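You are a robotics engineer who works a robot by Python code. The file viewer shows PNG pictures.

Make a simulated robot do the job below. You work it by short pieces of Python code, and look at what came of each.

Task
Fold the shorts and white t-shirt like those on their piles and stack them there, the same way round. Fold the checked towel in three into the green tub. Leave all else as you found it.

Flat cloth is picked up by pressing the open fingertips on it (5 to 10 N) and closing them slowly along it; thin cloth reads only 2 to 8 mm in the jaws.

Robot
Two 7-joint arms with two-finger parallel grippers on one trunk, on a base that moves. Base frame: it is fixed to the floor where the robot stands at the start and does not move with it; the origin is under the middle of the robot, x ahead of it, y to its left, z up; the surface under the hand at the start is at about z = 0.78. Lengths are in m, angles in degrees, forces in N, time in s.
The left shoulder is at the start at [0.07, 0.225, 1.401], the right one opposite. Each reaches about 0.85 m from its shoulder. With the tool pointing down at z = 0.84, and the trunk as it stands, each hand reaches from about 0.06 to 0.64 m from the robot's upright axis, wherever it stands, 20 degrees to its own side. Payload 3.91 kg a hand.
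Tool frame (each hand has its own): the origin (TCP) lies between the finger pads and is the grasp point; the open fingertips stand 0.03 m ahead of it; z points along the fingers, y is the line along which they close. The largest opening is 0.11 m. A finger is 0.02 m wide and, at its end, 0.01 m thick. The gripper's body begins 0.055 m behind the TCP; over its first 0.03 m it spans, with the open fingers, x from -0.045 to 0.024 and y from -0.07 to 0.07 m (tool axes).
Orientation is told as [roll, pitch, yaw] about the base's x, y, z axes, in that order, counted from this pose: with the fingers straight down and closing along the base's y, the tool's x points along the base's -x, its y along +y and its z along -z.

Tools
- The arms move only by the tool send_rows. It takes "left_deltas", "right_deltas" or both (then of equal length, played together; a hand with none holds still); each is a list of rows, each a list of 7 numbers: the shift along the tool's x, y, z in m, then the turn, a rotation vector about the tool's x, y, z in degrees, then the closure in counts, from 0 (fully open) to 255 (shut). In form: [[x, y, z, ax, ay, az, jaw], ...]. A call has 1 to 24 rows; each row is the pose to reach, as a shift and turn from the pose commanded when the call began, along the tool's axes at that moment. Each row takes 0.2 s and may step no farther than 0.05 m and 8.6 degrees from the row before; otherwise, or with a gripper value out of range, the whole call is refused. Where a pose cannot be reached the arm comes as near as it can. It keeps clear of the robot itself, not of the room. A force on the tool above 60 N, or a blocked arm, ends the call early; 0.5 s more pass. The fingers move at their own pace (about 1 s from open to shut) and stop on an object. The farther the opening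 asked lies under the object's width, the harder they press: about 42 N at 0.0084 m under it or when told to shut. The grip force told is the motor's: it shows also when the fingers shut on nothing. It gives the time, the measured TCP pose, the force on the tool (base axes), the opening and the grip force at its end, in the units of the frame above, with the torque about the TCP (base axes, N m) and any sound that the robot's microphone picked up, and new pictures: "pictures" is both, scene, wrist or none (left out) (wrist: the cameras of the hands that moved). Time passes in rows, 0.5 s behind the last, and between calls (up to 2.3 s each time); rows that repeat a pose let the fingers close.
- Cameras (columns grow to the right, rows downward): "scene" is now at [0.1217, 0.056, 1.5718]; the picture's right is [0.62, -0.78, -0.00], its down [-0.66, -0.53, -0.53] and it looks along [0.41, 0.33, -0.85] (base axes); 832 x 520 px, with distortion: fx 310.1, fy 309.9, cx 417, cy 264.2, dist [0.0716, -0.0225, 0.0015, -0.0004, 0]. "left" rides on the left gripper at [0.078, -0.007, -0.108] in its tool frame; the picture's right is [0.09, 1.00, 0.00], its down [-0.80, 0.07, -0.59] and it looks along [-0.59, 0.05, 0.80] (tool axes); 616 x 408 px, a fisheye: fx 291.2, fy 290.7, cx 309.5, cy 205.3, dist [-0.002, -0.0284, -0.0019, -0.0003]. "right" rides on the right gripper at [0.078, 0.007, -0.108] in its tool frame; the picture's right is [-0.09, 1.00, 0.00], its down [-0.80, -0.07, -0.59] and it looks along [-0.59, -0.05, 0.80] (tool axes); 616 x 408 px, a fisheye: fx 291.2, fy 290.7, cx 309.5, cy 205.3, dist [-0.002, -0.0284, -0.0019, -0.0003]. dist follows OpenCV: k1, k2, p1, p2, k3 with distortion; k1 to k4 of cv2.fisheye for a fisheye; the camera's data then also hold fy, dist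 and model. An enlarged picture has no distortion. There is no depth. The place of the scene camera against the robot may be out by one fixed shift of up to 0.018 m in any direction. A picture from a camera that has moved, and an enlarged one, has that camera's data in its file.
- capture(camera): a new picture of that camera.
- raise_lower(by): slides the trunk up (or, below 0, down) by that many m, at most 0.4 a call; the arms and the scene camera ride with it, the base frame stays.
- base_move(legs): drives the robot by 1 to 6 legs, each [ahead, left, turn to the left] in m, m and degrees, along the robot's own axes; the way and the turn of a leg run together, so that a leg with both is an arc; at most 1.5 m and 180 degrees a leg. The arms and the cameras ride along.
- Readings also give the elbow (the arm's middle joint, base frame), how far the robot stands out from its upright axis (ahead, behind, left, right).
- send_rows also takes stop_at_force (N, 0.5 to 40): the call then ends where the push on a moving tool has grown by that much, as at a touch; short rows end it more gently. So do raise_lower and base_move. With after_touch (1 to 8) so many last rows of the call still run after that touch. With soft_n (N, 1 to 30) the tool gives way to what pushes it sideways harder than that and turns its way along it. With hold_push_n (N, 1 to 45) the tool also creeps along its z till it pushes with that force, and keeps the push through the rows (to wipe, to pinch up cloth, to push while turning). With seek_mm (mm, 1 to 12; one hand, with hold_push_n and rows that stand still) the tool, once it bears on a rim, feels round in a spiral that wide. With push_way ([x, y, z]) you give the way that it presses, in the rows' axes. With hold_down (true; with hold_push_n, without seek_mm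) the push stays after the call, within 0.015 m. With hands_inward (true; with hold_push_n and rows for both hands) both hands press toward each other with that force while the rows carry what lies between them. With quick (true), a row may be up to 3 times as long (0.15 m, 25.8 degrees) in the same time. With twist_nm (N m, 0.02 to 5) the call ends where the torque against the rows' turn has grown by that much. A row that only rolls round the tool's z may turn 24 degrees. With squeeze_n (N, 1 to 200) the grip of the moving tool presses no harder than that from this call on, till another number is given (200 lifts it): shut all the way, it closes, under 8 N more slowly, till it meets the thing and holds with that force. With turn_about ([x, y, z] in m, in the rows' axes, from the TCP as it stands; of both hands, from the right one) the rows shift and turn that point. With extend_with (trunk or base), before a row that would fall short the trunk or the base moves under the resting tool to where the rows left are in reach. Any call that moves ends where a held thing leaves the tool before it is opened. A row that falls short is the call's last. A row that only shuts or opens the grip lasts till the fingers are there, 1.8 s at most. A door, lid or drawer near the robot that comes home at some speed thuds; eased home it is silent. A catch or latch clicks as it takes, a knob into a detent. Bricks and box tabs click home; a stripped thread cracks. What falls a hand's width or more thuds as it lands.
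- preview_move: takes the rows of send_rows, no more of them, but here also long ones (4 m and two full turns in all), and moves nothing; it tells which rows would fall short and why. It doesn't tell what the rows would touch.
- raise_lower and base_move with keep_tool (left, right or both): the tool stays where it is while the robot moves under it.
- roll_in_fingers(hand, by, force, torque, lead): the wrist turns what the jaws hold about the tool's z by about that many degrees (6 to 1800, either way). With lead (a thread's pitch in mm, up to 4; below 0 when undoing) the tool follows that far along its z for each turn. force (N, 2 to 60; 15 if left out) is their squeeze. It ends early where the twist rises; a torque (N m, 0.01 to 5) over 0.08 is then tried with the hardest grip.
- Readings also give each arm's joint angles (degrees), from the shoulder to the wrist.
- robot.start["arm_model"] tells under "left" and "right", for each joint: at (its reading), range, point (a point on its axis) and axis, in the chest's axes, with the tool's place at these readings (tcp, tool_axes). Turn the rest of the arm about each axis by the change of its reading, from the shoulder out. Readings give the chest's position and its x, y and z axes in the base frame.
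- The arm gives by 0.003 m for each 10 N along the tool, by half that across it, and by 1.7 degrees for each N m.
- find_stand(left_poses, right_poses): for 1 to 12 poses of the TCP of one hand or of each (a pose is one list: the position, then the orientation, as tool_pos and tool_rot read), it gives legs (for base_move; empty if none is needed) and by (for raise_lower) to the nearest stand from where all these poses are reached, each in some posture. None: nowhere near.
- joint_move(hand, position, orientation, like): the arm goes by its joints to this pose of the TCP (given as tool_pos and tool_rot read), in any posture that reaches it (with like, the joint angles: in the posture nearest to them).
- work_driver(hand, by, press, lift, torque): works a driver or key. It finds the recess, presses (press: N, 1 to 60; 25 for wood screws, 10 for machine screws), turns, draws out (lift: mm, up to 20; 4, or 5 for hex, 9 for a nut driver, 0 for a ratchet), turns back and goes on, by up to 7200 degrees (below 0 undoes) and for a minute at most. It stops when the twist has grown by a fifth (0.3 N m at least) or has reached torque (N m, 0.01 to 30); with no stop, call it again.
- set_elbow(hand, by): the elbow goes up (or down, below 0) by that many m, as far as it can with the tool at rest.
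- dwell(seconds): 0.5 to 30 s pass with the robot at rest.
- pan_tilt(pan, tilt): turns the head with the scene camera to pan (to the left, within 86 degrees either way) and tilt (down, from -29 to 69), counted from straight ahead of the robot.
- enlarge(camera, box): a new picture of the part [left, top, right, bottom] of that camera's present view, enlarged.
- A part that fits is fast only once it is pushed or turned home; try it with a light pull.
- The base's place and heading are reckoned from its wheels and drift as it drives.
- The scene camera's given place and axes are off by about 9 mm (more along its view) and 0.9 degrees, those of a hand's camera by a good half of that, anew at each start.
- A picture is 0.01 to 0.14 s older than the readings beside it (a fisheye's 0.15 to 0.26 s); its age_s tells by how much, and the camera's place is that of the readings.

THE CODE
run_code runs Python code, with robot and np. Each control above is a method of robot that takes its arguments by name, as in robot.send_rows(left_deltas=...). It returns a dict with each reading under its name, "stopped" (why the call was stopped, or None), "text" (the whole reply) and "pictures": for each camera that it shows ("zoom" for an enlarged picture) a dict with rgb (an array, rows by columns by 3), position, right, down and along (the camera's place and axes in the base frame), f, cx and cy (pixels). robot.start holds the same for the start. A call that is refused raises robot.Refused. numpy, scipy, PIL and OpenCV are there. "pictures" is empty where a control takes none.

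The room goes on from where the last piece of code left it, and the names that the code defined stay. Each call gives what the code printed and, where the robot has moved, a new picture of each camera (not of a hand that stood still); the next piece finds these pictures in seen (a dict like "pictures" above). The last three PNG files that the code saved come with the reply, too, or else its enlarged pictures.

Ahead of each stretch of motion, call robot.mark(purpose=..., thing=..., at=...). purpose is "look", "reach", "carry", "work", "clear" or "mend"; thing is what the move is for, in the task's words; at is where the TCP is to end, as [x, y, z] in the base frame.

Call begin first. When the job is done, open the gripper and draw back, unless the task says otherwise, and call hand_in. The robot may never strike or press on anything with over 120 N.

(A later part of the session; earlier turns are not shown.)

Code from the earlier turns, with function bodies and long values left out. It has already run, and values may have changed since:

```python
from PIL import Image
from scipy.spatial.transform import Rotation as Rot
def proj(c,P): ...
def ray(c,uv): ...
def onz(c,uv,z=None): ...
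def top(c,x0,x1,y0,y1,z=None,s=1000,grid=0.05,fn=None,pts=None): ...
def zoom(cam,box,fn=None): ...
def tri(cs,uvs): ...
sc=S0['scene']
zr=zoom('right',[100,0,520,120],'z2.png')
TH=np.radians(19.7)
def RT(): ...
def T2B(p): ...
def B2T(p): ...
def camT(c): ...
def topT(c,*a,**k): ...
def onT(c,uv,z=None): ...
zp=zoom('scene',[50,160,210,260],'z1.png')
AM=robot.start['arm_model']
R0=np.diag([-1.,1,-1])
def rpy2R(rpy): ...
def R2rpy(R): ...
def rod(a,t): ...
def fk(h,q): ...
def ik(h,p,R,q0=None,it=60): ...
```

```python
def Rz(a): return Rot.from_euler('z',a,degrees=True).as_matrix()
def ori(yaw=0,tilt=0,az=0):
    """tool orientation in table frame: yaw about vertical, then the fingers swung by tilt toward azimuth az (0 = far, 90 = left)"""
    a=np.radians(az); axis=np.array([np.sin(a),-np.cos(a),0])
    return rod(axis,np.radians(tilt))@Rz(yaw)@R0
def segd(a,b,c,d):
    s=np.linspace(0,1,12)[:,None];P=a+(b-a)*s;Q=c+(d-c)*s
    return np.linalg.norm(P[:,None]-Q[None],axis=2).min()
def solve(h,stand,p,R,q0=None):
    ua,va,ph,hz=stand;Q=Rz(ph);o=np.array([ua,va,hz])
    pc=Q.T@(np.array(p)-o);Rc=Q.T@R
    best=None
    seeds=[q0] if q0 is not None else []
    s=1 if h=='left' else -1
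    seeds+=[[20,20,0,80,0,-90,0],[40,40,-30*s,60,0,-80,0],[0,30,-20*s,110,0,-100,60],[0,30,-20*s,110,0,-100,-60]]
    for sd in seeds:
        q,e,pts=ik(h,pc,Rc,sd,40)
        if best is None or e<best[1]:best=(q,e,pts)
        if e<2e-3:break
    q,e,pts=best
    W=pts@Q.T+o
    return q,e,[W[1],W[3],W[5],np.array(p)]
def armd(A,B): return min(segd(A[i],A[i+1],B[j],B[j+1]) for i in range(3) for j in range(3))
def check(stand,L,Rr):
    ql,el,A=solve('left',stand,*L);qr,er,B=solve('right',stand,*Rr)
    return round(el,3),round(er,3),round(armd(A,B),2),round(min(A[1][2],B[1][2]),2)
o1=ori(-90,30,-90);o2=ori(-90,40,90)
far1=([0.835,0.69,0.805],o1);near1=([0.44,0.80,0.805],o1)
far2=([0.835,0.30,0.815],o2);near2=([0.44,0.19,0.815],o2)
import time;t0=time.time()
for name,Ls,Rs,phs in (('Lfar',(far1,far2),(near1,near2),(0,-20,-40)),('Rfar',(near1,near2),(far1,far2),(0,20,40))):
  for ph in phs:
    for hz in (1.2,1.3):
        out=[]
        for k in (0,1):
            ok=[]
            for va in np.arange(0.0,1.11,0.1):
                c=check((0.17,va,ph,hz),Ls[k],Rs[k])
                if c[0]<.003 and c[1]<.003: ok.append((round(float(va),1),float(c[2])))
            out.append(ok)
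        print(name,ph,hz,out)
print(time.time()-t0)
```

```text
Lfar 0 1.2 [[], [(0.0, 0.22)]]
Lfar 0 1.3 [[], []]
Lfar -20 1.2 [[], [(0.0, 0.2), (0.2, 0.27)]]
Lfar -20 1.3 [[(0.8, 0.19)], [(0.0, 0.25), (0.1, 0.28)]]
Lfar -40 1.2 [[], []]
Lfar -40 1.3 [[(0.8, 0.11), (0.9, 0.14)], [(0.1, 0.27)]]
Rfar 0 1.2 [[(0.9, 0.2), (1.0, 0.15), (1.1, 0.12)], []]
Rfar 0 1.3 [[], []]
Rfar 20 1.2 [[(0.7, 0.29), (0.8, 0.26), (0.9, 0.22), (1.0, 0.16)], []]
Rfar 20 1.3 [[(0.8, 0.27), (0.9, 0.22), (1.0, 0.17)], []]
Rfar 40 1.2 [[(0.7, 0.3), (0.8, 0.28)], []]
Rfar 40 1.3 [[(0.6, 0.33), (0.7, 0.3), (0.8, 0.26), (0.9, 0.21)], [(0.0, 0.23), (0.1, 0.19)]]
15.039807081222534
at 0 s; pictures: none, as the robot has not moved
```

```python
t0=time.time()
for name,phs in (('Lfar',(0,-15,-30)),('Rfar',(15,30,45))):
  for ph in phs:
    for hz in (1.25,1.33):
        print(name,ph,hz)
        for lab,pf,pn,o in (('pick0',[0.835,0.675,0.805],[0.44,0.785,0.805],ori(-90)),('pick15',[0.835,0.68,0.805],[0.44,0.79,0.805],ori(-90,15,-90)),('rel0',[0.835,0.32,0.815],[0.44,0.21,0.815],ori(-90)),('rel30',[0.835,0.30,0.815],[0.44,0.19,0.815],ori(-90,30,90))):
            ok=[]
            for va in np.arange(0.0,1.01,0.1):
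                L,Rr=((pf,o),(pn,o)) if name=='Lfar' else ((pn,o),(pf,o))
                c=check((0.21,va,ph,hz),L,Rr)
                if c[0]<.003 and c[1]<.003 and c[2]>0.15: ok.append((round(float(va),1),float(c[2])))
            print('   ',lab,ok)
print(time.time()-t0)
```

```text
Lfar 0 1.25
    pick0 [(0.7, 0.16)]
    pick15 []
    rel0 [(0.2, 0.21), (0.3, 0.27)]
    rel30 [(0.0, 0.21), (0.1, 0.26)]
Lfar 0 1.33
    pick0 []
    pick15 []
    rel0 [(0.0, 0.2), (0.1, 0.21), (0.2, 0.26)]
    rel30 [(0.0, 0.25)]
Lfar -15 1.25
    pick0 [(0.8, 0.17)]
    pick15 []
    rel0 [(0.2, 0.17), (0.3, 0.25), (0.4, 0.3)]
    rel30 [(0.0, 0.2), (0.1, 0.24), (0.2, 0.29), (0.3, 0.32)]
Lfar -15 1.33
    pick0 [(0.7, 0.17)]
    pick15 []
    rel0 [(0.1, 0.16), (0.2, 0.22), (0.3, 0.28), (0.4, 0.32)]
    rel30 [(0.0, 0.24), (0.1, 0.28), (0.2, 0.31)]
Lfar -30 1.25
    pick0 [(0.9, 0.21)]
    pick15 []
    rel0 [(0.3, 0.22), (0.4, 0.28), (0.5, 0.33)]
    rel30 [(0.0, 0.17), (0.1, 0.22), (0.2, 0.27), (0.3, 0.31), (0.4, 0.35)]
Lfar -30 1.33
    pick0 [(0.8, 0.19)]
    pick15 [(0.9, 0.25)]
    rel0 [(0.2, 0.18), (0.3, 0.25), (0.4, 0.31), (0.5, 0.35)]
    rel30 [(0.0, 0.23), (0.1, 0.27), (0.2, 0.31)]
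Rfar 15 1.25
    pick0 [(0.6, 0.27), (0.7, 0.21), (0.8, 0.16)]
    pick15 [(0.6, 0.32), (0.7, 0.27), (0.8, 0.23), (0.9, 0.17)]
    rel0 []
    rel30 []
Rfar 15 1.33
    pick0 [(0.7, 0.23), (0.8, 0.17)]
    pick15 [(0.7, 0.29), (0.8, 0.23), (0.9, 0.17)]
    rel0 [(0.3, 0.16)]
    rel30 [(0.2, 0.2)]
Rfar 30 1.25
    pick0 [(0.5, 0.3), (0.6, 0.27), (0.7, 0.22), (0.8, 0.16)]
    pick15 [(0.5, 0.34), (0.6, 0.31), (0.7, 0.29), (0.8, 0.24), (0.9, 0.17)]
    rel0 [(0.1, 0.18)]
    rel30 []
Rfar 30 1.33
    pick0 [(0.5, 0.34), (0.6, 0.26), (0.7, 0.2)]
    pick15 [(0.6, 0.31), (0.7, 0.27), (0.8, 0.21)]
    rel0 [(0.2, 0.16)]
    rel30 [(0.1, 0.19), (0.2, 0.17)]
Rfar 45 1.25
    pick0 [(0.4, 0.33), (0.5, 0.3), (0.6, 0.27), (0.7, 0.21)]
    pick15 [(0.4, 0.37), (0.5, 0.34), (0.6, 0.33), (0.7, 0.3), (0.8, 0.23)]
    rel0 [(0.0, 0.23)]
    rel30 []
Rfar 45 1.33
    pick0 [(0.4, 0.37), (0.5, 0.29), (0.6, 0.23), (0.7, 0.17)]
    pick15 [(0.5, 0.34), (0.6, 0.3), (0.7, 0.26), (0.8, 0.19)]
    rel0 [(0.1, 0.18)]
    rel30 [(0.0, 0.2), (0.1, 0.17), (0.2, 0.18)]
18.856403350830078
at 0 s; pictures: none, as the robot has not moved
```

```python
for i,(cam,b) in enumerate((('right',[20,0,596,10]),('left',[0,0,300,10]))):
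    try:
        z=zoom(cam,b,'z%d.png'%(i+1)); print({a:(b if a!='rgb' else b.shape) for a,b in z.items()})
    except Exception as e: print(e)
```

```text
{'position': array([0.3922, 0.0186, 1.1321]), 'right': array([8.750e-02, 9.962e-01, 4.000e-04]), 'down': array([ 0.8019, -0.0707,  0.5933]), 'along': array([ 0.591 , -0.0515, -0.805 ]), 'f': 143.6, 'cx': 307.8, 'cy': 307.8, 'age_s': 0.177, 'rgb': (616, 616, 3)}
{'position': array([0.3251, 0.4887, 1.0774]), 'right': array([-8.660e-02,  9.962e-01, -2.000e-04]), 'down': array([0.8028, 0.07  , 0.5921]), 'along': array([ 0.5899,  0.0511, -0.8059]), 'f': 292.6, 'cx': 627.3, 'cy': 627.3, 'age_s': 0.22, 'rgb': (616, 616, 3)}
at 0 s; pictures: z1.png, z2.png
```

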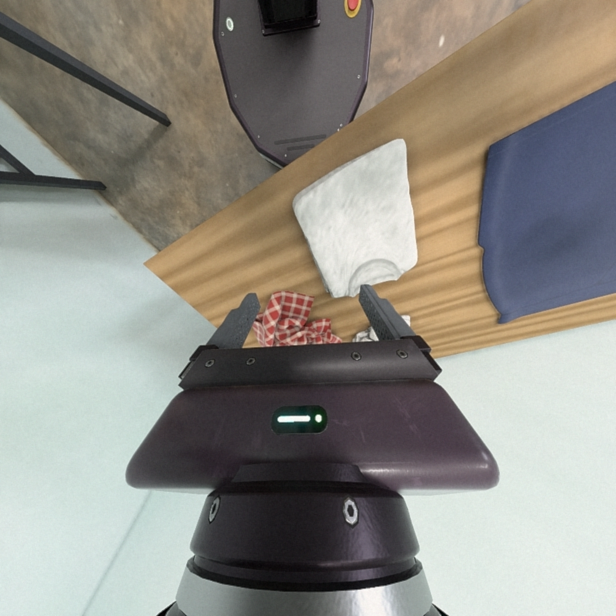

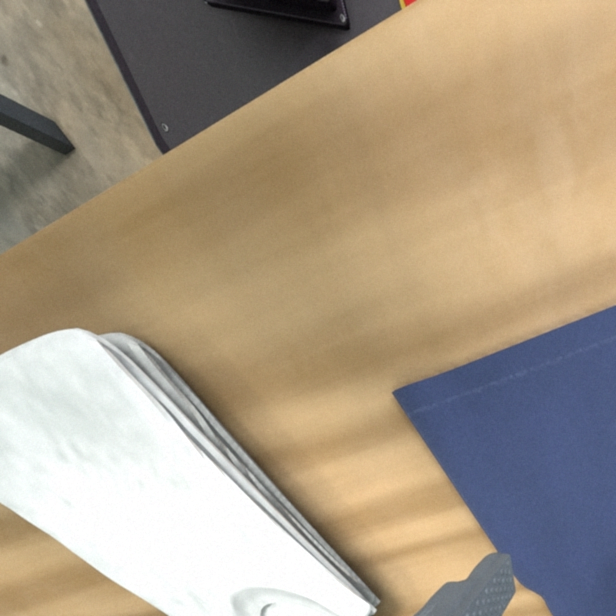

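```python
ST=dict(robot.start)
def upd(r,show=True):
    ST.update({k:v for k,v in r.items() if k!='pictures'})
    if show: brief(r)
    return r
def cur(h): return B2T(ST[h+'_tool_pos']), RT().T@rpy2R(ST[h+'_tool_rot'])
def stand():
    x,y,hd=ST['robot x, y, heading'];p=B2T([x,y,0]);return (p[0],p[1],hd-np.degrees(TH),ST['chest position'][2])
def brief(r=None):
    if r is not None and r.get('stopped'): print('STOPPED:',r['stopped'])
    if r is not None:
        for k in r:
            if 'sound' in k or 'heard' in k: print(k,r[k])
    for h in ('left','right'):
        p,R=cur(h)
        print(' ',h[0].upper(),p.round(3),'dir',R[:,2].round(2),'y',R[:,1].round(2),'F',B2T(ST[h+'_contact_force']).round(1),'w',ST[h+'_grip_width'],'gf',ST[h+'_grip_force'],'q',np.round(ST[h+'_joint angles']).astype(int).tolist())
    print('  stand',np.round(stand(),3),'t',ST['t'])
def mark(purpose,thing,at): robot.mark(purpose=purpose,thing=thing,at=[float(a) for a in T2B(at)])
def leg_to(u,v,ph,frm=None):
    ua,va,p0=(stand()[:3] if frm is None else frm)
    d=Rz(p0).T@np.array([u-ua,v-va,0]);t=np.radians(ph-p0)
    if abs(t)<1e-4: return [float(d[0]),float(d[1]),0.0]
    V=np.array([[np.sin(t),-(1-np.cos(t))],[1-np.cos(t),np.sin(t)]])/t
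    a=np.linalg.solve(V,d[:2]);return [float(a[0]),float(a[1]),float(ph-p0)]
def ride(h,u,v,ph):
    ua,va,p0,_=stand();p=cur(h)[0]
    return Rz(ph-p0)@(p-[ua,va,0])+[u,v,0]
print(stand(),leg_to(0.18,0.45,45))
mark('reach','shorts',ride('right',0.18,0.45,45))
r=upd(robot.base_move(legs=[leg_to(0.18,0.45,45)]))
print(r['text'])
r=upd(robot.pan_tilt(pan=-12,tilt=60),False)
sc=r['pictures']['scene']
topT(sc,0.25,1.05,-0.2,1.5,z=0.785,s=850,fn='t2.png');
```

```text
(np.float64(0.0006113568094346767), np.float64(-0.0009624151139492004), np.float64(-19.599999999999998), 1.4013) [0.28921981907201805, 0.42251824928151305, 64.6]
  L [0.082 1.076 0.969] dir [ 0. -0. -1.] y [-0.73  0.68 -0.  ] F [ 0.2  1.4 -0.8] w 0.11 gf 0.0 q [7, 6, 38, 92, 2, -102, -41]
  R [0.484 0.798 1.025] dir [ 0.  0. -1.] y [-0.73  0.68  0.  ] F [-0.9  0.4  0.1] w 0.11 gf 0.1 q [17, -7, -34, 90, 12, -108, 23]
  stand [ 0.173  0.442 47.2    1.401] t 3.4
t: 3.4
left_tool_pos: [-0.2857, 1.0402, 0.9688]
left_tool_rot: [-0.1, 0.1, 66.9]
left_contact_force: [-0.3, 1.4, -0.8]
left_moment: [-0.27, -0.16, 0.2]
left_grip_width: 0.11
left_grip_force: 0.0
left_joint angles: [7.0, 6.0, 38.2, 92.2, 2.4, -101.5, -41.1]
left_elbow: [-0.188, 0.695, 1.109]
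right_tool_pos: [0.1867, 0.9143, 1.0252]
right_tool_rot: [0.0, 0.0, 67.0]
right_contact_force: [-1.0, 0.1, 0.1]
right_moment: [-0.08, -0.12, -0.18]
right_grip_width: 0.11
right_grip_force: 0.1
right_joint angles: [17.3, -7.1, -33.5, 89.8, 11.7, -108.4, 22.8]
right_elbow: [0.243, 0.569, 1.124]
trunk travel left (down, up): [-0.896, 0.044]
robot x, y, heading: [0.0143, 0.4747, 66.9]
stands out: [0.52, 0.26, 0.56, 0.29]
chest position: [0.013, 0.4815, 1.4013]
chest axes: [[0.391, 0.9204, -0.0027], [-0.9204, 0.391, -0.0004], [0.0006, 0.0026, 1.0]]
head pan, tilt: [38.7, 57.9]
cut short: leg 1
at 5 s; pictures: scene, right, left, t2.png
```

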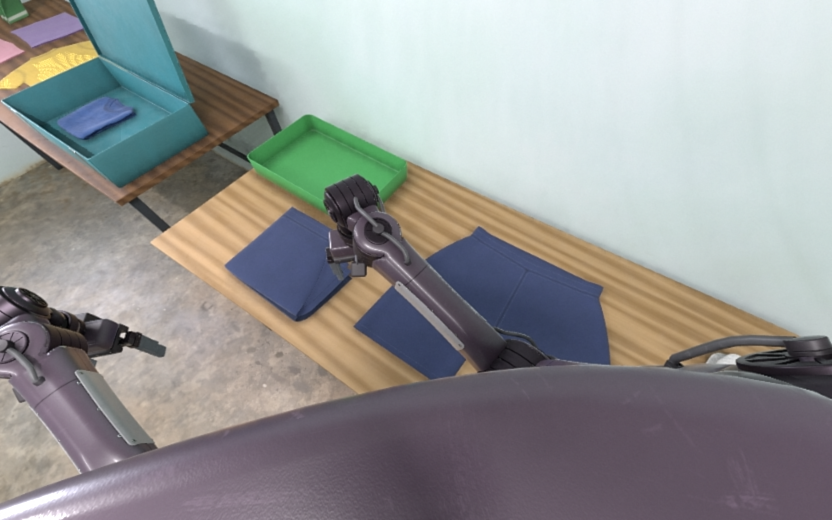

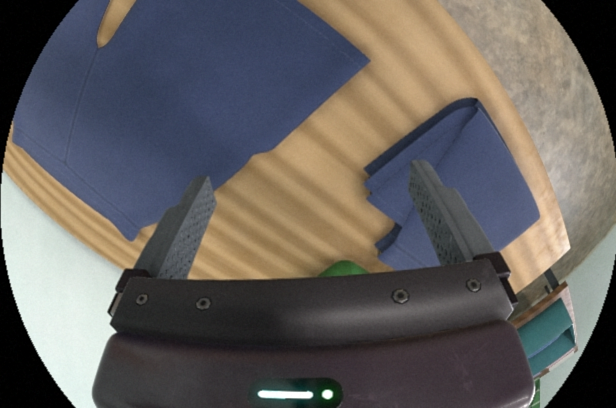

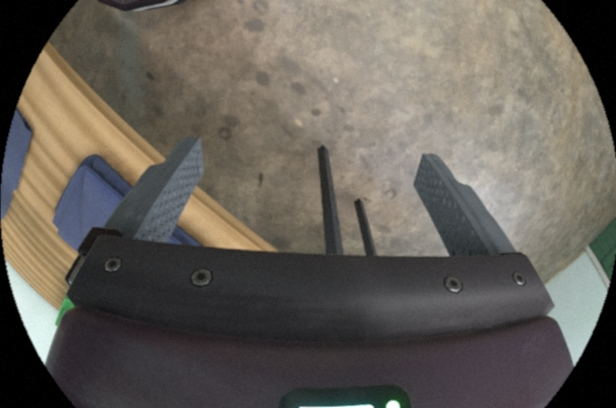

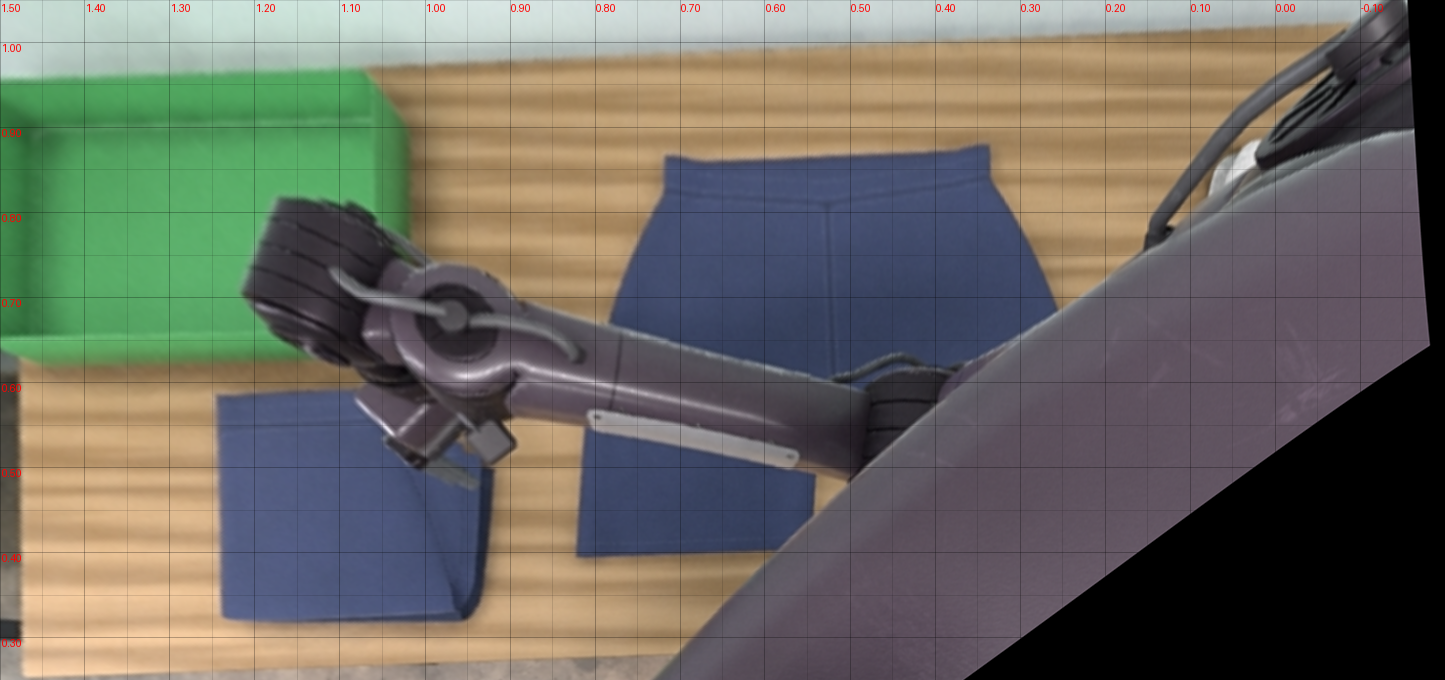

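```python
OFF=np.zeros(3)
def T2B(p): return np.asarray(p,float)@RT().T+OFF
def B2T(p): return (np.asarray(p,float)-OFF)@RT()
def camT(c):
    d=dict(c); d['position']=B2T(c['position'])
    for k in ('right','down','along'): d[k]=c[k]@RT()
    return d
def brief(r=None):
    if r is not None:
        if r.get('stopped'): print('STOPPED:',r['stopped'])
        known=('t:','left_','right_','trunk travel','robot x','stands out','chest','head pan')
        for l in r['text'].split('\n'):
            if not l.startswith(known): print('  >>',l)
    for h in ('left','right'):
        p,R=cur(h)
        print(' ',h[0].upper(),p.round(3),'dir',R[:,2].round(2),'y',R[:,1].round(2),'F',(np.array(ST[h+'_contact_force'])@RT()).round(1),'w',ST[h+'_grip_width'],'gf',ST[h+'_grip_force'],'q',np.round(ST[h+'_joint angles']).astype(int).tolist())
    print('  stand',np.round(stand(),3),'t',ST['t'])
def reg(pB,pT):
    global TH,OFF
    pB=np.array(pB)[:,:2];pT=np.array(pT)[:,:2]
    a=pB-pB.mean(0);b=pT-pT.mean(0)
    TH=np.arctan2((b[:,0]*a[:,1]-b[:,1]*a[:,0]).sum(),(a*b).sum())
    OFF=np.r_[pB.mean(0)-RT()[:2,:2]@pT.mean(0),0]
    print('TH',np.degrees(TH),'OFF',OFF,'res',(B2T(np.c_[pB,np.zeros(len(pB))])[:,:2]-pT).round(3).tolist())
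sc=seen['scene']
E=onz(sc,[(151,242),(358,394)],0.78);d=E[0]-E[1];L=np.linalg.norm(d)
reg(E,[[0.293,1.465],[0.293,1.465-L]])
zr=zoom('right',[0,0,616,408],'z1.png')
topT(zr,0.25,1.0,0.1,1.5,z=0.785,s=1000,fn='t1.png')
topT(sc,0.25,1.0,0.1,1.5,z=0.785,s=1000,fn='t2.png');
brief()
```

```text
TH 21.49893249080151 OFF [0.00799922 0.00416933 0.        ] res [[-0.0, -0.0], [-0.0, -0.0]]
  L [0.106 1.074 0.968] dir [ 0. -0. -1.] y [-0.71  0.7  -0.  ] F [ 1.   0.  -0.8] w 0.11 gf 0.1 q [7, 6, 38, 92, 2, -101, -41]
  R [0.499 0.784 1.025] dir [ 0. -0. -1.] y [-0.71  0.7  -0.  ] F [-0.8 -0.3  0.1] w 0.11 gf 0.0 q [17, -7, -34, 90, 12, -108, 23]
  stand [ 0.178  0.436 45.401  1.401] t 5.0
at 5 s; pictures: z1.png, t1.png, t2.png
```

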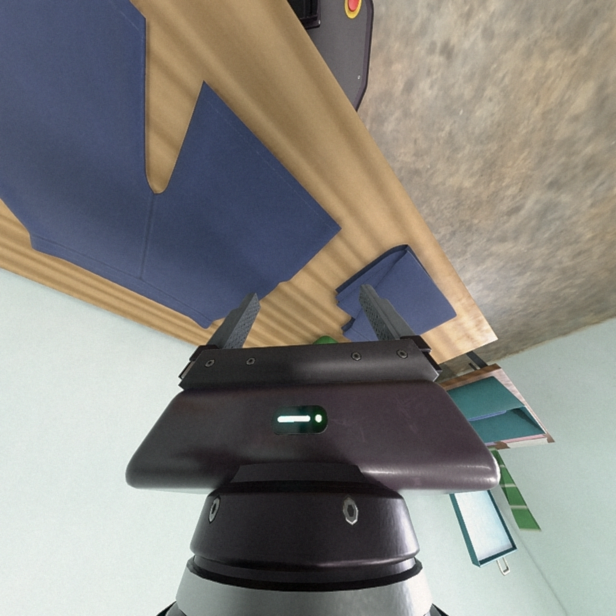

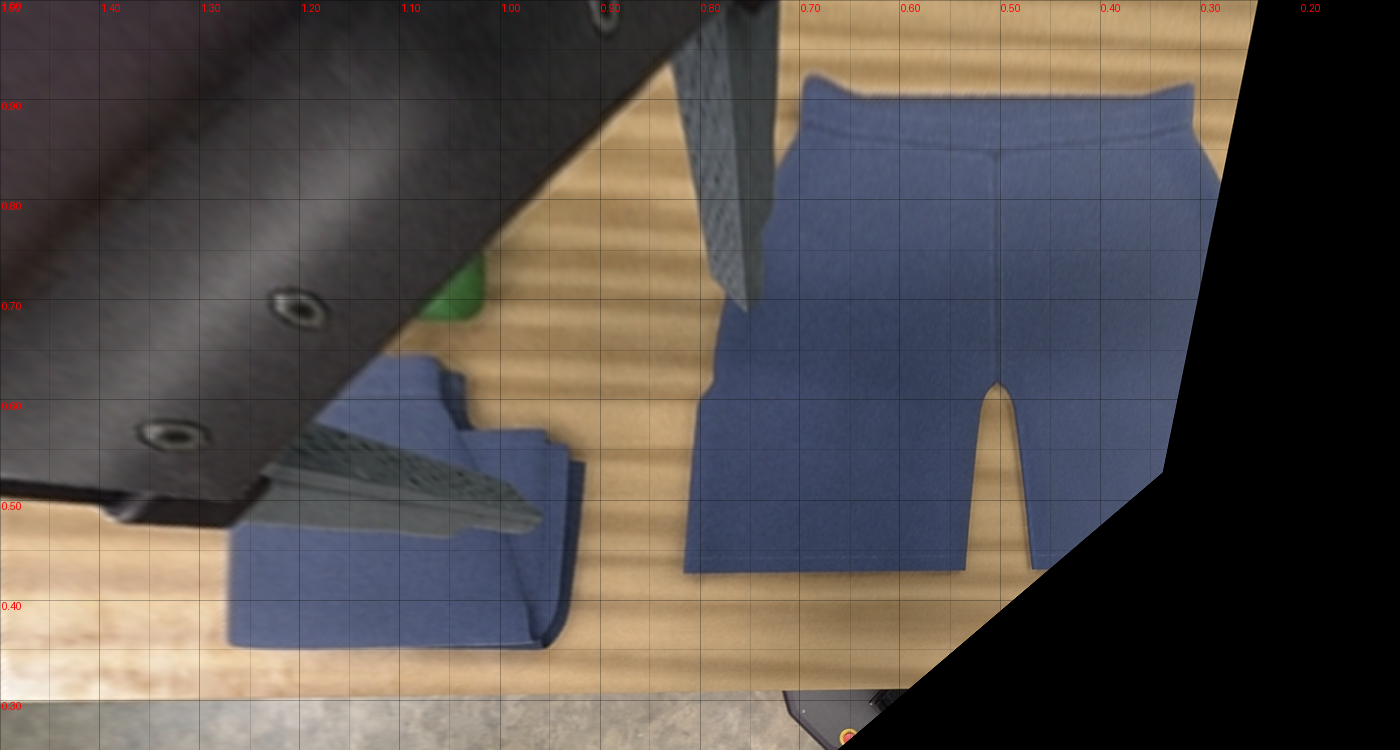

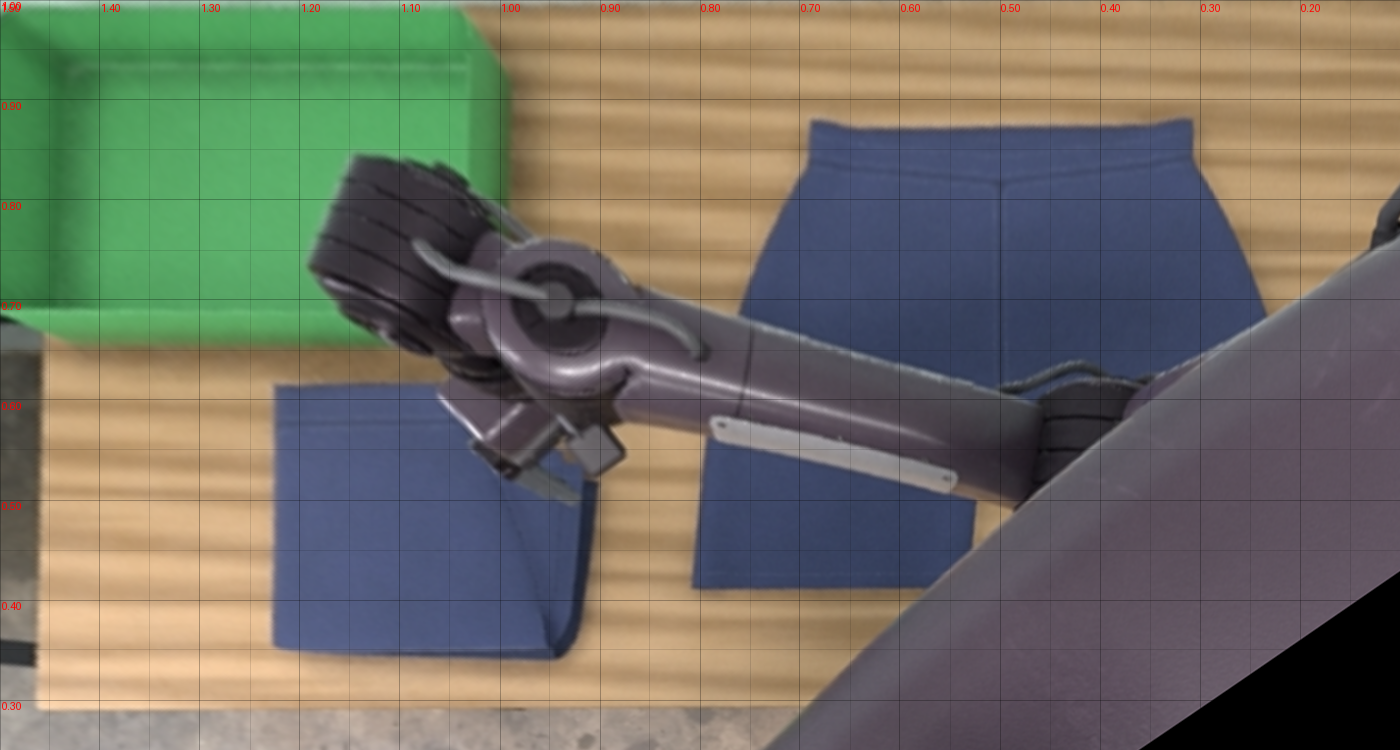

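```python
s=stand()
for hz in (1.28,1.33,1.40):
    for tl in (0,15,25):
        o=ori(90,tl,-90)
        print(hz,'pick',tl,check((s[0],s[1],s[2],hz),([0.45,0.80,0.81],o),([0.855,0.68,0.81],o)))
    for tl in (0,20,30):
        o=ori(90,tl,90);dv=0.03*np.sin(np.radians(tl))
        print(hz,'rel',tl,[(va,)+tuple(float(x) for x in check((s[0],va,s[2],hz),([0.45,0.205-dv,0.82],o),([0.855,0.325-dv,0.82],o))) for va in (0.0,0.1,0.2)])
```

```text
1.28 pick 0 (np.float64(0.0), np.float64(0.0), np.float64(0.36), np.float64(0.99))
1.28 pick 15 (np.float64(0.0), np.float64(0.019), np.float64(0.37), np.float64(1.0))
1.28 pick 25 (np.float64(0.0), np.float64(0.044), np.float64(0.37), np.float64(1.0))
1.28 rel 0 [(0.0, 0.0, 0.031, 0.23, 0.98), (0.1, 0.0, 0.0, 0.18, 0.98), (0.2, 0.0, 0.0, 0.11, 0.99)]
1.28 rel 20 [(0.0, 0.0, 0.0, 0.21, 1.0), (0.1, 0.0, 0.0, 0.11, 1.0), (0.2, 0.0, 0.0, 0.08, 1.01)]
1.28 rel 30 [(0.0, 0.0, 0.0, 0.18, 1.02), (0.1, 0.0, 0.0, 0.1, 1.02), (0.2, 0.009, 0.0, 0.12, 1.02)]
1.33 pick 0 (np.float64(0.0), np.float64(0.013), np.float64(0.36), np.float64(1.04))
1.33 pick 15 (np.float64(0.0), np.float64(0.043), np.float64(0.37), np.float64(1.05))
1.33 pick 25 (np.float64(0.0), np.float64(0.063), np.float64(0.37), np.float64(1.06))
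1.33 rel 0 [(0.0, 0.0, 0.056, 0.23, 1.03), (0.1, 0.0, 0.0, 0.24, 1.03), (0.2, 0.0, 0.0, 0.15, 1.04)]
1.33 rel 20 [(0.0, 0.0, 0.016, 0.24, 1.05), (0.1, 0.0, 0.0, 0.16, 1.05), (0.2, 0.0, 0.0, 0.11, 1.06)]
1.33 rel 30 [(0.0, 0.0, 0.007, 0.25, 1.06), (0.1, 0.0, 0.0, 0.16, 1.06), (0.2, 0.015, 0.0, 0.13, 1.07)]
1.4 pick 0 (np.float64(0.0), np.float64(0.046), np.float64(0.37), np.float64(1.11))
1.4 pick 15 (np.float64(0.0), np.float64(0.078), np.float64(0.38), np.float64(1.13))
1.4 pick 25 (np.float64(0.0), np.float64(0.093), np.float64(0.39), np.float64(1.14))
1.4 rel 0 [(0.0, 0.0, 0.087, 0.25, 1.11), (0.1, 0.0, 0.034, 0.25, 1.11), (0.2, 0.0, 0.0, 0.24, 1.12)]
1.4 rel 20 [(0.0, 0.0, 0.051, 0.27, 1.11), (0.1, 0.0, 0.009, 0.26, 1.12), (0.2, 0.008, 0.0, 0.2, 1.13)]
1.4 rel 30 [(0.0, 0.0, 0.043, 0.27, 1.12), (0.1, 0.0, 0.005, 0.27, 1.13), (0.2, 0.033, 0.0, 0.22, 1.13)]
at 5 s; pictures: none, as the robot has not moved
```

```python
from scipy.interpolate import PchipInterpolator
from scipy.spatial.transform import Slerp
JAW={'left':0,'right':0}
def cnt(w): return int(round(np.clip(255*(1-w/0.11),0,255)))
def to_rows(h,poses):
    p0,Rc=cur(h);rows=[]
    for p,R,j in poses:
        rows.append([float(x) for x in np.r_[Rc.T@(np.array(p)-p0),np.degrees(Rot.from_matrix(Rc.T@R).as_rotvec())]]+[int(j)])
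    return rows
def plan(L=None,R=None,step=0.04,astep=7.5,n=None,ease=0.6,ts=None):
    """L,R: lists of (pos, rot or None, jaw counts or None), of equal length"""
    W={}
    for h,w in (('left',L),('right',R)):
        if w is None: continue
        p,Q=cur(h);a=[(p,Q,JAW[h])]
        for x in w:
            x=tuple(x)+(None,)*(3-len(x))
            a.append((a[-1][0] if x[0] is None else np.array(x[0],float),a[-1][1] if x[1] is None else x[1],a[-1][2] if x[2] is None else x[2]))
        W[h]=a
    m=len(next(iter(W.values())))
    if ts is None:
        seg=[max(max(np.linalg.norm(a[i+1][0]-a[i][0])/step,np.degrees(Rot.from_matrix(a[i][1].T@a[i+1][1]).magnitude())/astep,0.3) for a in W.values()) for i in range(m-1)]
    else: seg=ts
    s=np.r_[0,np.cumsum(seg)];N=n or max(1,int(np.ceil(s[-1])));s=s/s[-1]
    while True:
        t=np.arange(1,N+1)/N;t=np.clip((1-ease)*t+ease*(3*t*t-2*t**3),0,1)
        out={};ok=True
        for h,a in W.items():
            P=PchipInterpolator(s,np.array([x[0] for x in a]))(t);Q=Slerp(s,Rot.from_matrix(np.array([x[1] for x in a])))(t).as_matrix()
            J=np.interp(t,s,[x[2] for x in a]).round()
            out[h]=list(zip(P,Q,J))
            PP=np.r_[[a[0][0]],P];QQ=[a[0][1]]+list(Q)
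            if np.linalg.norm(np.diff(PP,axis=0),axis=1).max()>0.0485 or max(np.degrees(Rot.from_matrix(QQ[i].T@QQ[i+1]).magnitude()) for i in range(N))>8.3: ok=False
        if ok: return out
        N+=1
def send(pl,pictures='none',show=True,**kw):
    N=len(next(iter(pl.values())));k=int(np.ceil(N/24));b=np.linspace(0,N,k+1).round().astype(int)
    for i in range(k):
        args={h+'_deltas':to_rows(h,pl[h][b[i]:b[i+1]]) for h in pl}
        r=robot.send_rows(**args,pictures=pictures,**kw) if pictures!='none' else robot.send_rows(**args,**kw)
        upd(r,False)
        for h in pl: JAW[h]=int(pl[h][b[i+1]-1][2])
        if r['stopped']: break
    if show: brief(r)
    return r
def prev(pl):
    N=len(next(iter(pl.values())));idx=np.unique(np.linspace(0,N-1,min(N,24)).round().astype(int))
    r=robot.preview_move(**{h+'_deltas':to_rows(h,[pl[h][i] for i in idx]) for h in pl})
    print('rows',N,'|',r['text']);return r
mark('reach','shorts',[0.855,0.685,0.87])
r=upd(robot.raise_lower(by=-0.12,keep_tool='left'))
o=ori(90)
pl=plan(L=[([0.45,0.80,0.88],o,cnt(0.045))],R=[([0.85,0.68,0.88],o,cnt(0.045))])
prev(pl);
```

```text
>> left hand out of reach, approached as far as the arm can: row 1
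  L [0.106 1.073 0.968] dir [ 0. -0. -1.] y [-0.71  0.7  -0.  ] F [ 0.7  1.1 -2.9] w 0.11 gf 0.1 q [9, 8, 38, 99, 2, -111, -41]
  R [0.499 0.783 0.96 ] dir [ 0. -0. -1.] y [-0.71  0.7  -0.  ] F [ 0.6 -2.   2.4] w 0.11 gf 0.1 q [17, -7, -34, 90, 12, -108, 23]
  stand [ 0.178  0.436 45.401  1.336] t 6.6
rows 12 | left hand would fall short: row 3, 4, 5, 6, 7, 8, 9, 10, 11, 12 (row 3: the arm would meet the robot's body; short by 0.036 m and 4.0 degrees; the last pose is in reach with the trunk moved by -0.35 m; with extend_with the robot looks for a place from which the rows are in reach)
right hand would fall short: row 2, 3, 4, 5, 6, 7, 8, 9, 10, 11, 12 (row 2: the arm would meet the robot's body; short by 0.025 m and 3.0 degrees; another posture of the arm reaches the last pose; with extend_with the robot looks for a place from which the rows are in reach)
at 7 s; pictures: scene, right
```

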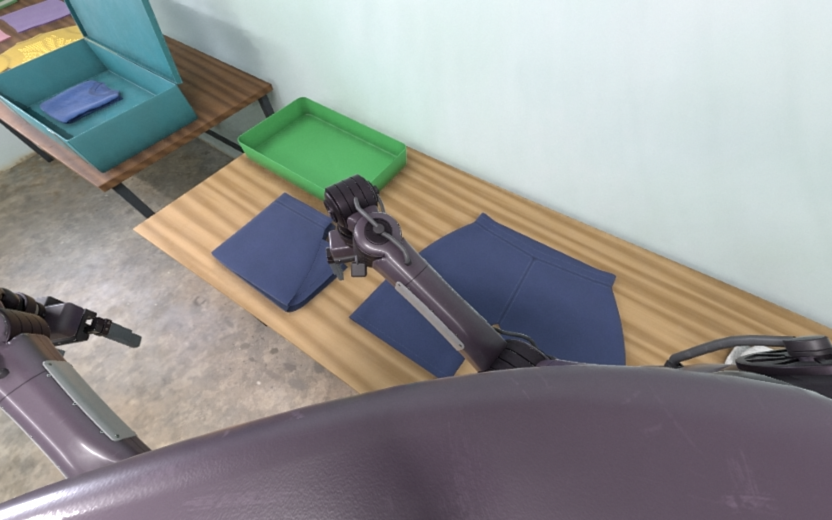

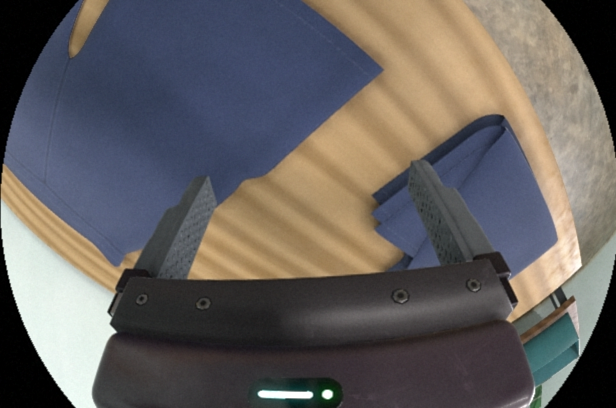

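```python
print(np.round(to_rows('right',pl['right']),3))
prev({'right':pl['right']});prev({'left':pl['left']})
o45=cur('right')[1]
prev(plan(R=[([0.85,0.68,0.88],o45)]))
prev(plan(R=[([0.75,0.68,0.88],o45)]))
prev(plan(R=[([0.75,0.68,0.88],ori(90))]))
prev(plan(L=[([0.40,0.85,0.88],o45)]))
prev(plan(L=[([0.40,0.85,0.88],ori(90))]));
```

```text
[[-8.0000e-03 -1.5000e-02  4.0000e-03 -3.0000e-03 -6.0000e-03 -2.0090e+00
   7.0000e+00]
 [-1.9000e-02 -3.6000e-02  9.0000e-03 -6.0000e-03 -1.5000e-02 -4.9440e+00
   1.7000e+01]
 [-3.3000e-02 -6.2000e-02  1.5000e-02 -1.1000e-02 -2.6000e-02 -8.6220e+00
   2.9000e+01]
 [-5.0000e-02 -9.3000e-02  2.3000e-02 -1.6000e-02 -3.9000e-02 -1.2855e+01
   4.4000e+01]
 [-6.8000e-02 -1.2600e-01  3.1000e-02 -2.2000e-02 -5.2000e-02 -1.7460e+01
   5.9000e+01]
 [-8.6000e-02 -1.6100e-01  4.0000e-02 -2.8000e-02 -6.7000e-02 -2.2249e+01
   7.6000e+01]
 [-1.0500e-01 -1.9600e-01  4.9000e-02 -3.4000e-02 -8.1000e-02 -2.7039e+01
   9.2000e+01]
 [-1.2300e-01 -2.2900e-01  5.7000e-02 -4.0000e-02 -9.5000e-02 -3.1644e+01
   1.0700e+02]
 [-1.3900e-01 -2.6000e-01  6.4000e-02 -4.5000e-02 -1.0800e-01 -3.5877e+01
   1.2200e+02]
 [-1.5400e-01 -2.8600e-01  7.1000e-02 -5.0000e-02 -1.1900e-01 -3.9555e+01
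   1.3400e+02]
 [-1.6500e-01 -3.0800e-01  7.6000e-02 -5.4000e-02 -1.2800e-01 -4.2490e+01
   1.4400e+02]
 [-1.7300e-01 -3.2200e-01  8.0000e-02 -5.6000e-02 -1.3400e-01 -4.4499e+01
   1.5100e+02]]
rows 12 | right hand would fall short: row 2, 3, 4, 5, 6, 7, 8, 9, 10, 11, 12 (row 2: the arm would meet the robot's body; short by 0.025 m and 3.0 degrees; another posture of the arm reaches the last pose; with extend_with the robot looks for a place from which the rows are in reach)
rows 12 | left hand would fall short: row 3, 4, 5, 6, 7, 8, 9, 10, 11, 12 (row 3: the arm would meet the robot's body; short by 0.036 m and 4.0 degrees; the last pose is in reach with the trunk moved by -0.35 m; with extend_with the robot looks for a place from which the rows are in reach)
rows 10 | every row is in reach
rows 8 | every row is in reach
rows 8 | right hand would fall short: row 1, 2, 3, 4, 5, 6, 7, 8 (row 1: the arm would meet the robot's body; short by 0.017 m and 3.0 degrees; another posture of the arm reaches the last pose; with extend_with the robot looks for a place from which the rows are in reach)
rows 11 | left hand would fall short: row 4, 5, 6, 7, 8, 9, 10, 11 (row 4: the arm would meet the robot's body; short by 0.029 m and 0.0 degrees; another posture of the arm reaches the last pose; with extend_with the robot looks for a place from which the rows are in reach)
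rows 11 | left hand would fall short: row 3, 4, 5, 6, 7, 8, 9, 10, 11 (row 3: the arm would meet the robot's body; short by 0.036 m and 4.0 degrees; another posture of the arm reaches the last pose; with extend_with the robot looks for a place from which the rows are in reach)
at 7 s; pictures: scene
```

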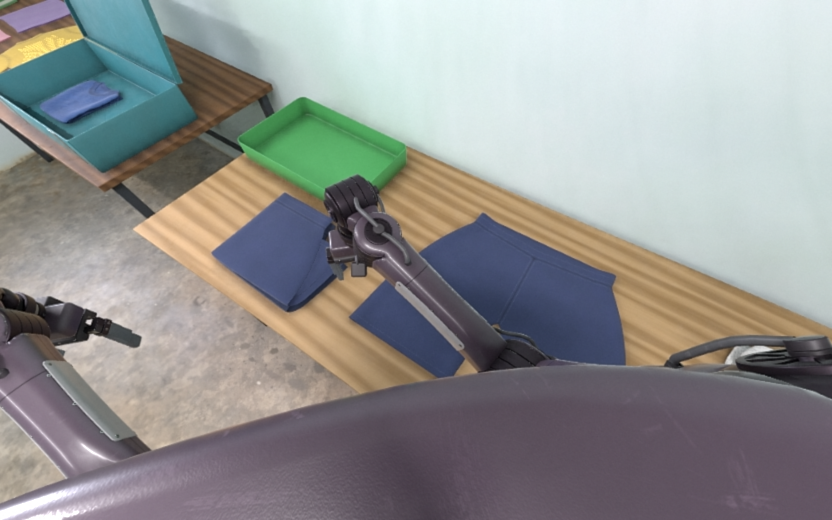

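```python
j=cnt(0.045)
prev(plan(R=[([0.68,0.73,0.90],ori(50,10,30),j//2),([0.85,0.68,0.87],ori(90),j)]))
prev(plan(R=[([0.68,0.73,0.90],ori(50,10,30),j//2),([0.85,0.68,0.87],ori(90),j),([0.855,0.68,0.805],ori(90),j)]))
prev(plan(L=[([0.26,0.93,0.93],ori(55,20,55),j//2),([0.45,0.80,0.87],ori(90),j),([0.45,0.80,0.805],ori(90),j)]))
prev(plan(L=[([0.26,0.93,0.93],ori(40,20,55),j//2),([0.45,0.80,0.87],ori(90),j),([0.45,0.80,0.805],ori(90),j)]))
prev(plan(L=[([0.26,0.93,0.93],ori(0,20,55),j//2),([0.45,0.80,0.87],ori(-90),j),([0.45,0.80,0.805],ori(-90),j)]));
```

```text
rows 13 | every row is in reach
rows 15 | right hand would fall short: row 14, 15 (row 14: the arm is stretched; short by 0.005 m and 0.0 degrees; the last pose is in reach with the trunk moved by -0.15 m; with extend_with the robot looks for a place from which the rows are in reach)
rows 18 | left hand would fall short: row 13, 14, 15, 16, 17, 18 (row 13: the arm would meet the other arm; short by 0.032 m and 6.0 degrees; the last pose is in reach with the trunk moved by -0.45 m; with extend_with the robot looks for a place from which the rows are in reach)
rows 17 | left hand would fall short: row 12, 13, 14, 15, 16, 17 (row 12: the arm would meet the other arm; short by 0.027 m and 6.0 degrees; the last pose is in reach with the trunk moved by -0.45 m; with extend_with the robot looks for a place from which the rows are in reach)
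rows 24 | left hand would fall short: row 17, 18, 19, 20, 21, 22, 23, 24 (row 17: the arm would meet the other arm; short by 0.012 m and 5.0 degrees; the last pose is in reach with the trunk moved by -0.45 m; with extend_with the robot looks for a place from which the rows are in reach)
at 7 s; pictures: scene
```

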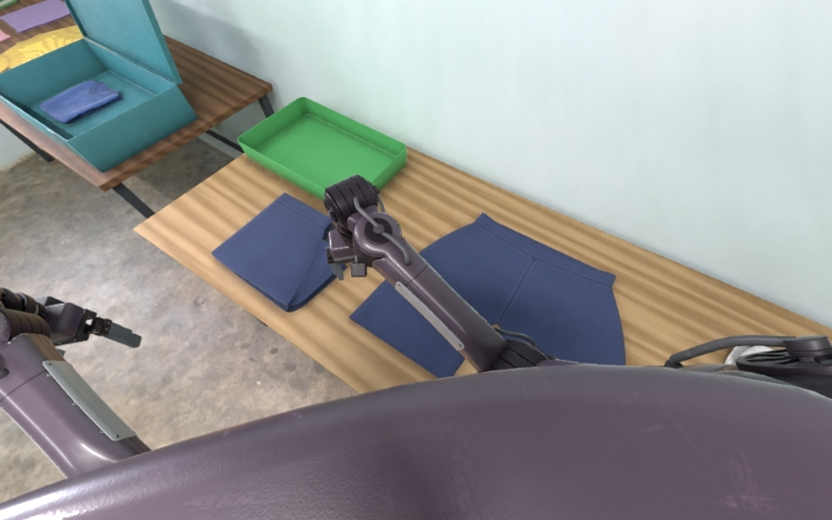

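```python
def eq(s,p,R):
    """pose at the present stand that is, to the robot, what (p,R) is at stand s"""
    c=stand();Q=Rz(c[2]-s[2])
    return Q@(np.array(p,float)-[s[0],s[1],s[3]])+[c[0],c[1],c[3]],Q@R
def ride2(s1,s2,p,R):
    Q=Rz(s2[2]-s1[2]);return Q@(np.array(p,float)-[s1[0],s1[1],s1[3]])+[s2[0],s2[1],s2[3]],Q@R
def prevseq(seq):
    """seq: list of (stand,(pL,RL),(pR,RR))"""
    a={'left_deltas':to_rows('left',[eq(s,*l)+(0,) for s,l,r in seq]),'right_deltas':to_rows('right',[eq(s,*r)+(0,) for s,l,r in seq])}
    r=robot.preview_move(**a);print(r['text']);return r
s0=stand();s1=(s0[0],s0[1],s0[2],1.305)
pre=[(s0,([0.26,0.93,0.93],ori(55,20,55)),([0.68,0.73,0.90],ori(50,10,30))),
     (s0,([0.45,0.80,0.87],ori(90)),([0.85,0.68,0.87],ori(90))),
     (s1,([0.45,0.80,0.805],ori(90)),([0.85,0.68,0.805],ori(90)))]
prevseq(pre)
for s2 in [(0.21,0.06,53,1.305),(0.19,0.08,50,1.305),(0.178,0.12,45.4,1.305)]:
  for tn,hn in ((25,0.97),(35,0.99)):
    A=([0.455,0.68,hn],ori(90,tn,70));B=([0.85,0.655,0.885],ori(90,10,70))
    A2=ride2(s1,s2,*A);B2=ride2(s1,s2,*B);print(s2,tn,A2[0].round(3),B2[0].round(3))
    prevseq(pre+[(s1,([0.45,0.75,0.89],ori(90,10,70)),([0.85,0.67,0.85],ori(90,5,70))),(s1,A,B),
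       (s2,([0.45,0.25,0.89],ori(90,20,90)),([0.85,0.32,0.85],ori(90,20,90))),
       (s2,([0.45,0.195,0.82],ori(90,20,90)),([0.85,0.31,0.82],ori(90,25,90)))])
```

```text
every row is in reach
(0.21, 0.06, 53, 1.305) 25 [0.452 0.339 0.97 ] [0.847 0.366 0.885]
every row is in reach
(0.21, 0.06, 53, 1.305) 35 [0.452 0.339 0.99 ] [0.847 0.366 0.885]
left hand would fall short: row 5 (row 5: joint 6 at its end (1 is at the shoulder); short by 0.005 m and 1.0 degrees; the last pose is in reach with the trunk moved by 0.1 m; with extend_with the robot looks for a place from which the rows are in reach)
(0.19, 0.08, 50, 1.305) 25 [0.446 0.346 0.97 ] [0.842 0.353 0.885]
every row is in reach
(0.19, 0.08, 50, 1.305) 35 [0.446 0.346 0.99 ] [0.842 0.353 0.885]
left hand would fall short: row 5 (row 5: joint 6 at its end (1 is at the shoulder); short by 0.005 m and 1.0 degrees; the last pose is in reach with the trunk moved by -0.6 m; with extend_with the robot looks for a place from which the rows are in reach)
(0.178, 0.12, 45.4, 1.305) 25 [0.455 0.364 0.97 ] [0.85  0.339 0.885]
left hand would fall short: row 7 (row 7: the arm would meet the other arm; short by 0.074 m and 0.0 degrees; no clear posture reaches the last pose from here; it does with the base 0.0 m ahead and -0.2 to the left; with extend_with the robot looks for a place from which the rows are in reach)
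(0.178, 0.12, 45.4, 1.305) 35 [0.455 0.364 0.99 ] [0.85  0.339 0.885]
left hand would fall short: row 5, 6, 7 (row 5: joint 6 at its end (1 is at the shoulder); short by 0.005 m and 1.0 degrees; no clear posture reaches the last pose from here; it does with the base 0.0 m ahead and -0.2 to the left; with extend_with the robot looks for a place from which the rows are in reach)
at 7 s; pictures: scene
```

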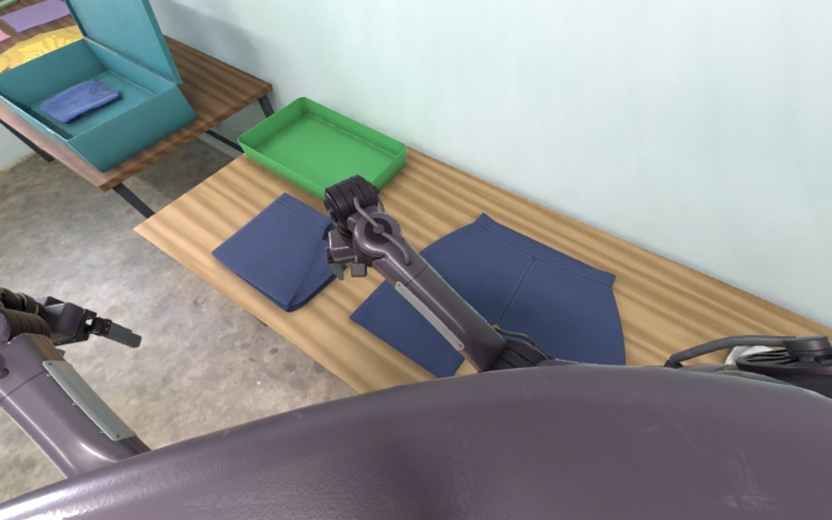

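```python
mark('reach','shorts',[0.85,0.68,0.87])
pl=plan(L=[([0.26,0.93,0.93],ori(55,20,55),j//2),([0.45,0.80,0.87],ori(90),j)],R=[([0.68,0.73,0.90],ori(50,10,30),j//2),([0.85,0.68,0.87],ori(90),j)])
r=send(pl)
CAL=[]
def grab():
    d={c:robot.capture(camera=c)['pictures'][c] for c in ('scene','left','right')}
    d['ST']=dict(ST);return d
G=grab();CAL.append(G)
zl=zoom('left',[100,0,520,260]);zr=zoom('right',[100,0,520,260])
a=topT(zl,0.3,0.65,0.6,1.0,z=0.783,s=1500,pts=[cur('left')[0]]);b=topT(zr,0.65,1.0,0.45,0.85,z=0.783,s=1500,pts=[cur('right')[0]])
def cat(ims,fn):
    I=Image.new('RGB',(sum(i.width for i in ims)+6*len(ims),max(i.height for i in ims)),'white');x=0
    for i in ims:I.paste(i,(x,0));x+=i.width+6
    I.save(fn)
cat([a,b],'t1.png')
```

```text
>> left joints allow a turn about the tool's z of: [40.0, -160.0]
  >> right joints allow a turn about the tool's z of: [270.0, -160.0]
  L [0.45  0.799 0.871] dir [-0. -0. -1.] y [-1. -0.  0.] F [ 1.6 -0.2 -1.2] w 0.0441 gf 0.1 q [9, 0, -34, 88, 39, -98, 39]
  R [0.849 0.679 0.87 ] dir [-0.01  0.   -1.  ] y [-1.   -0.    0.01] F [ 0.8 -0.3  0.4] w 0.0439 gf 0.0 q [44, 9, 5, 36, -21, -80, -34]
  stand [ 0.178  0.436 45.401  1.336] t 10.8
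at 11 s; pictures: scene, right, left, t1.png
```

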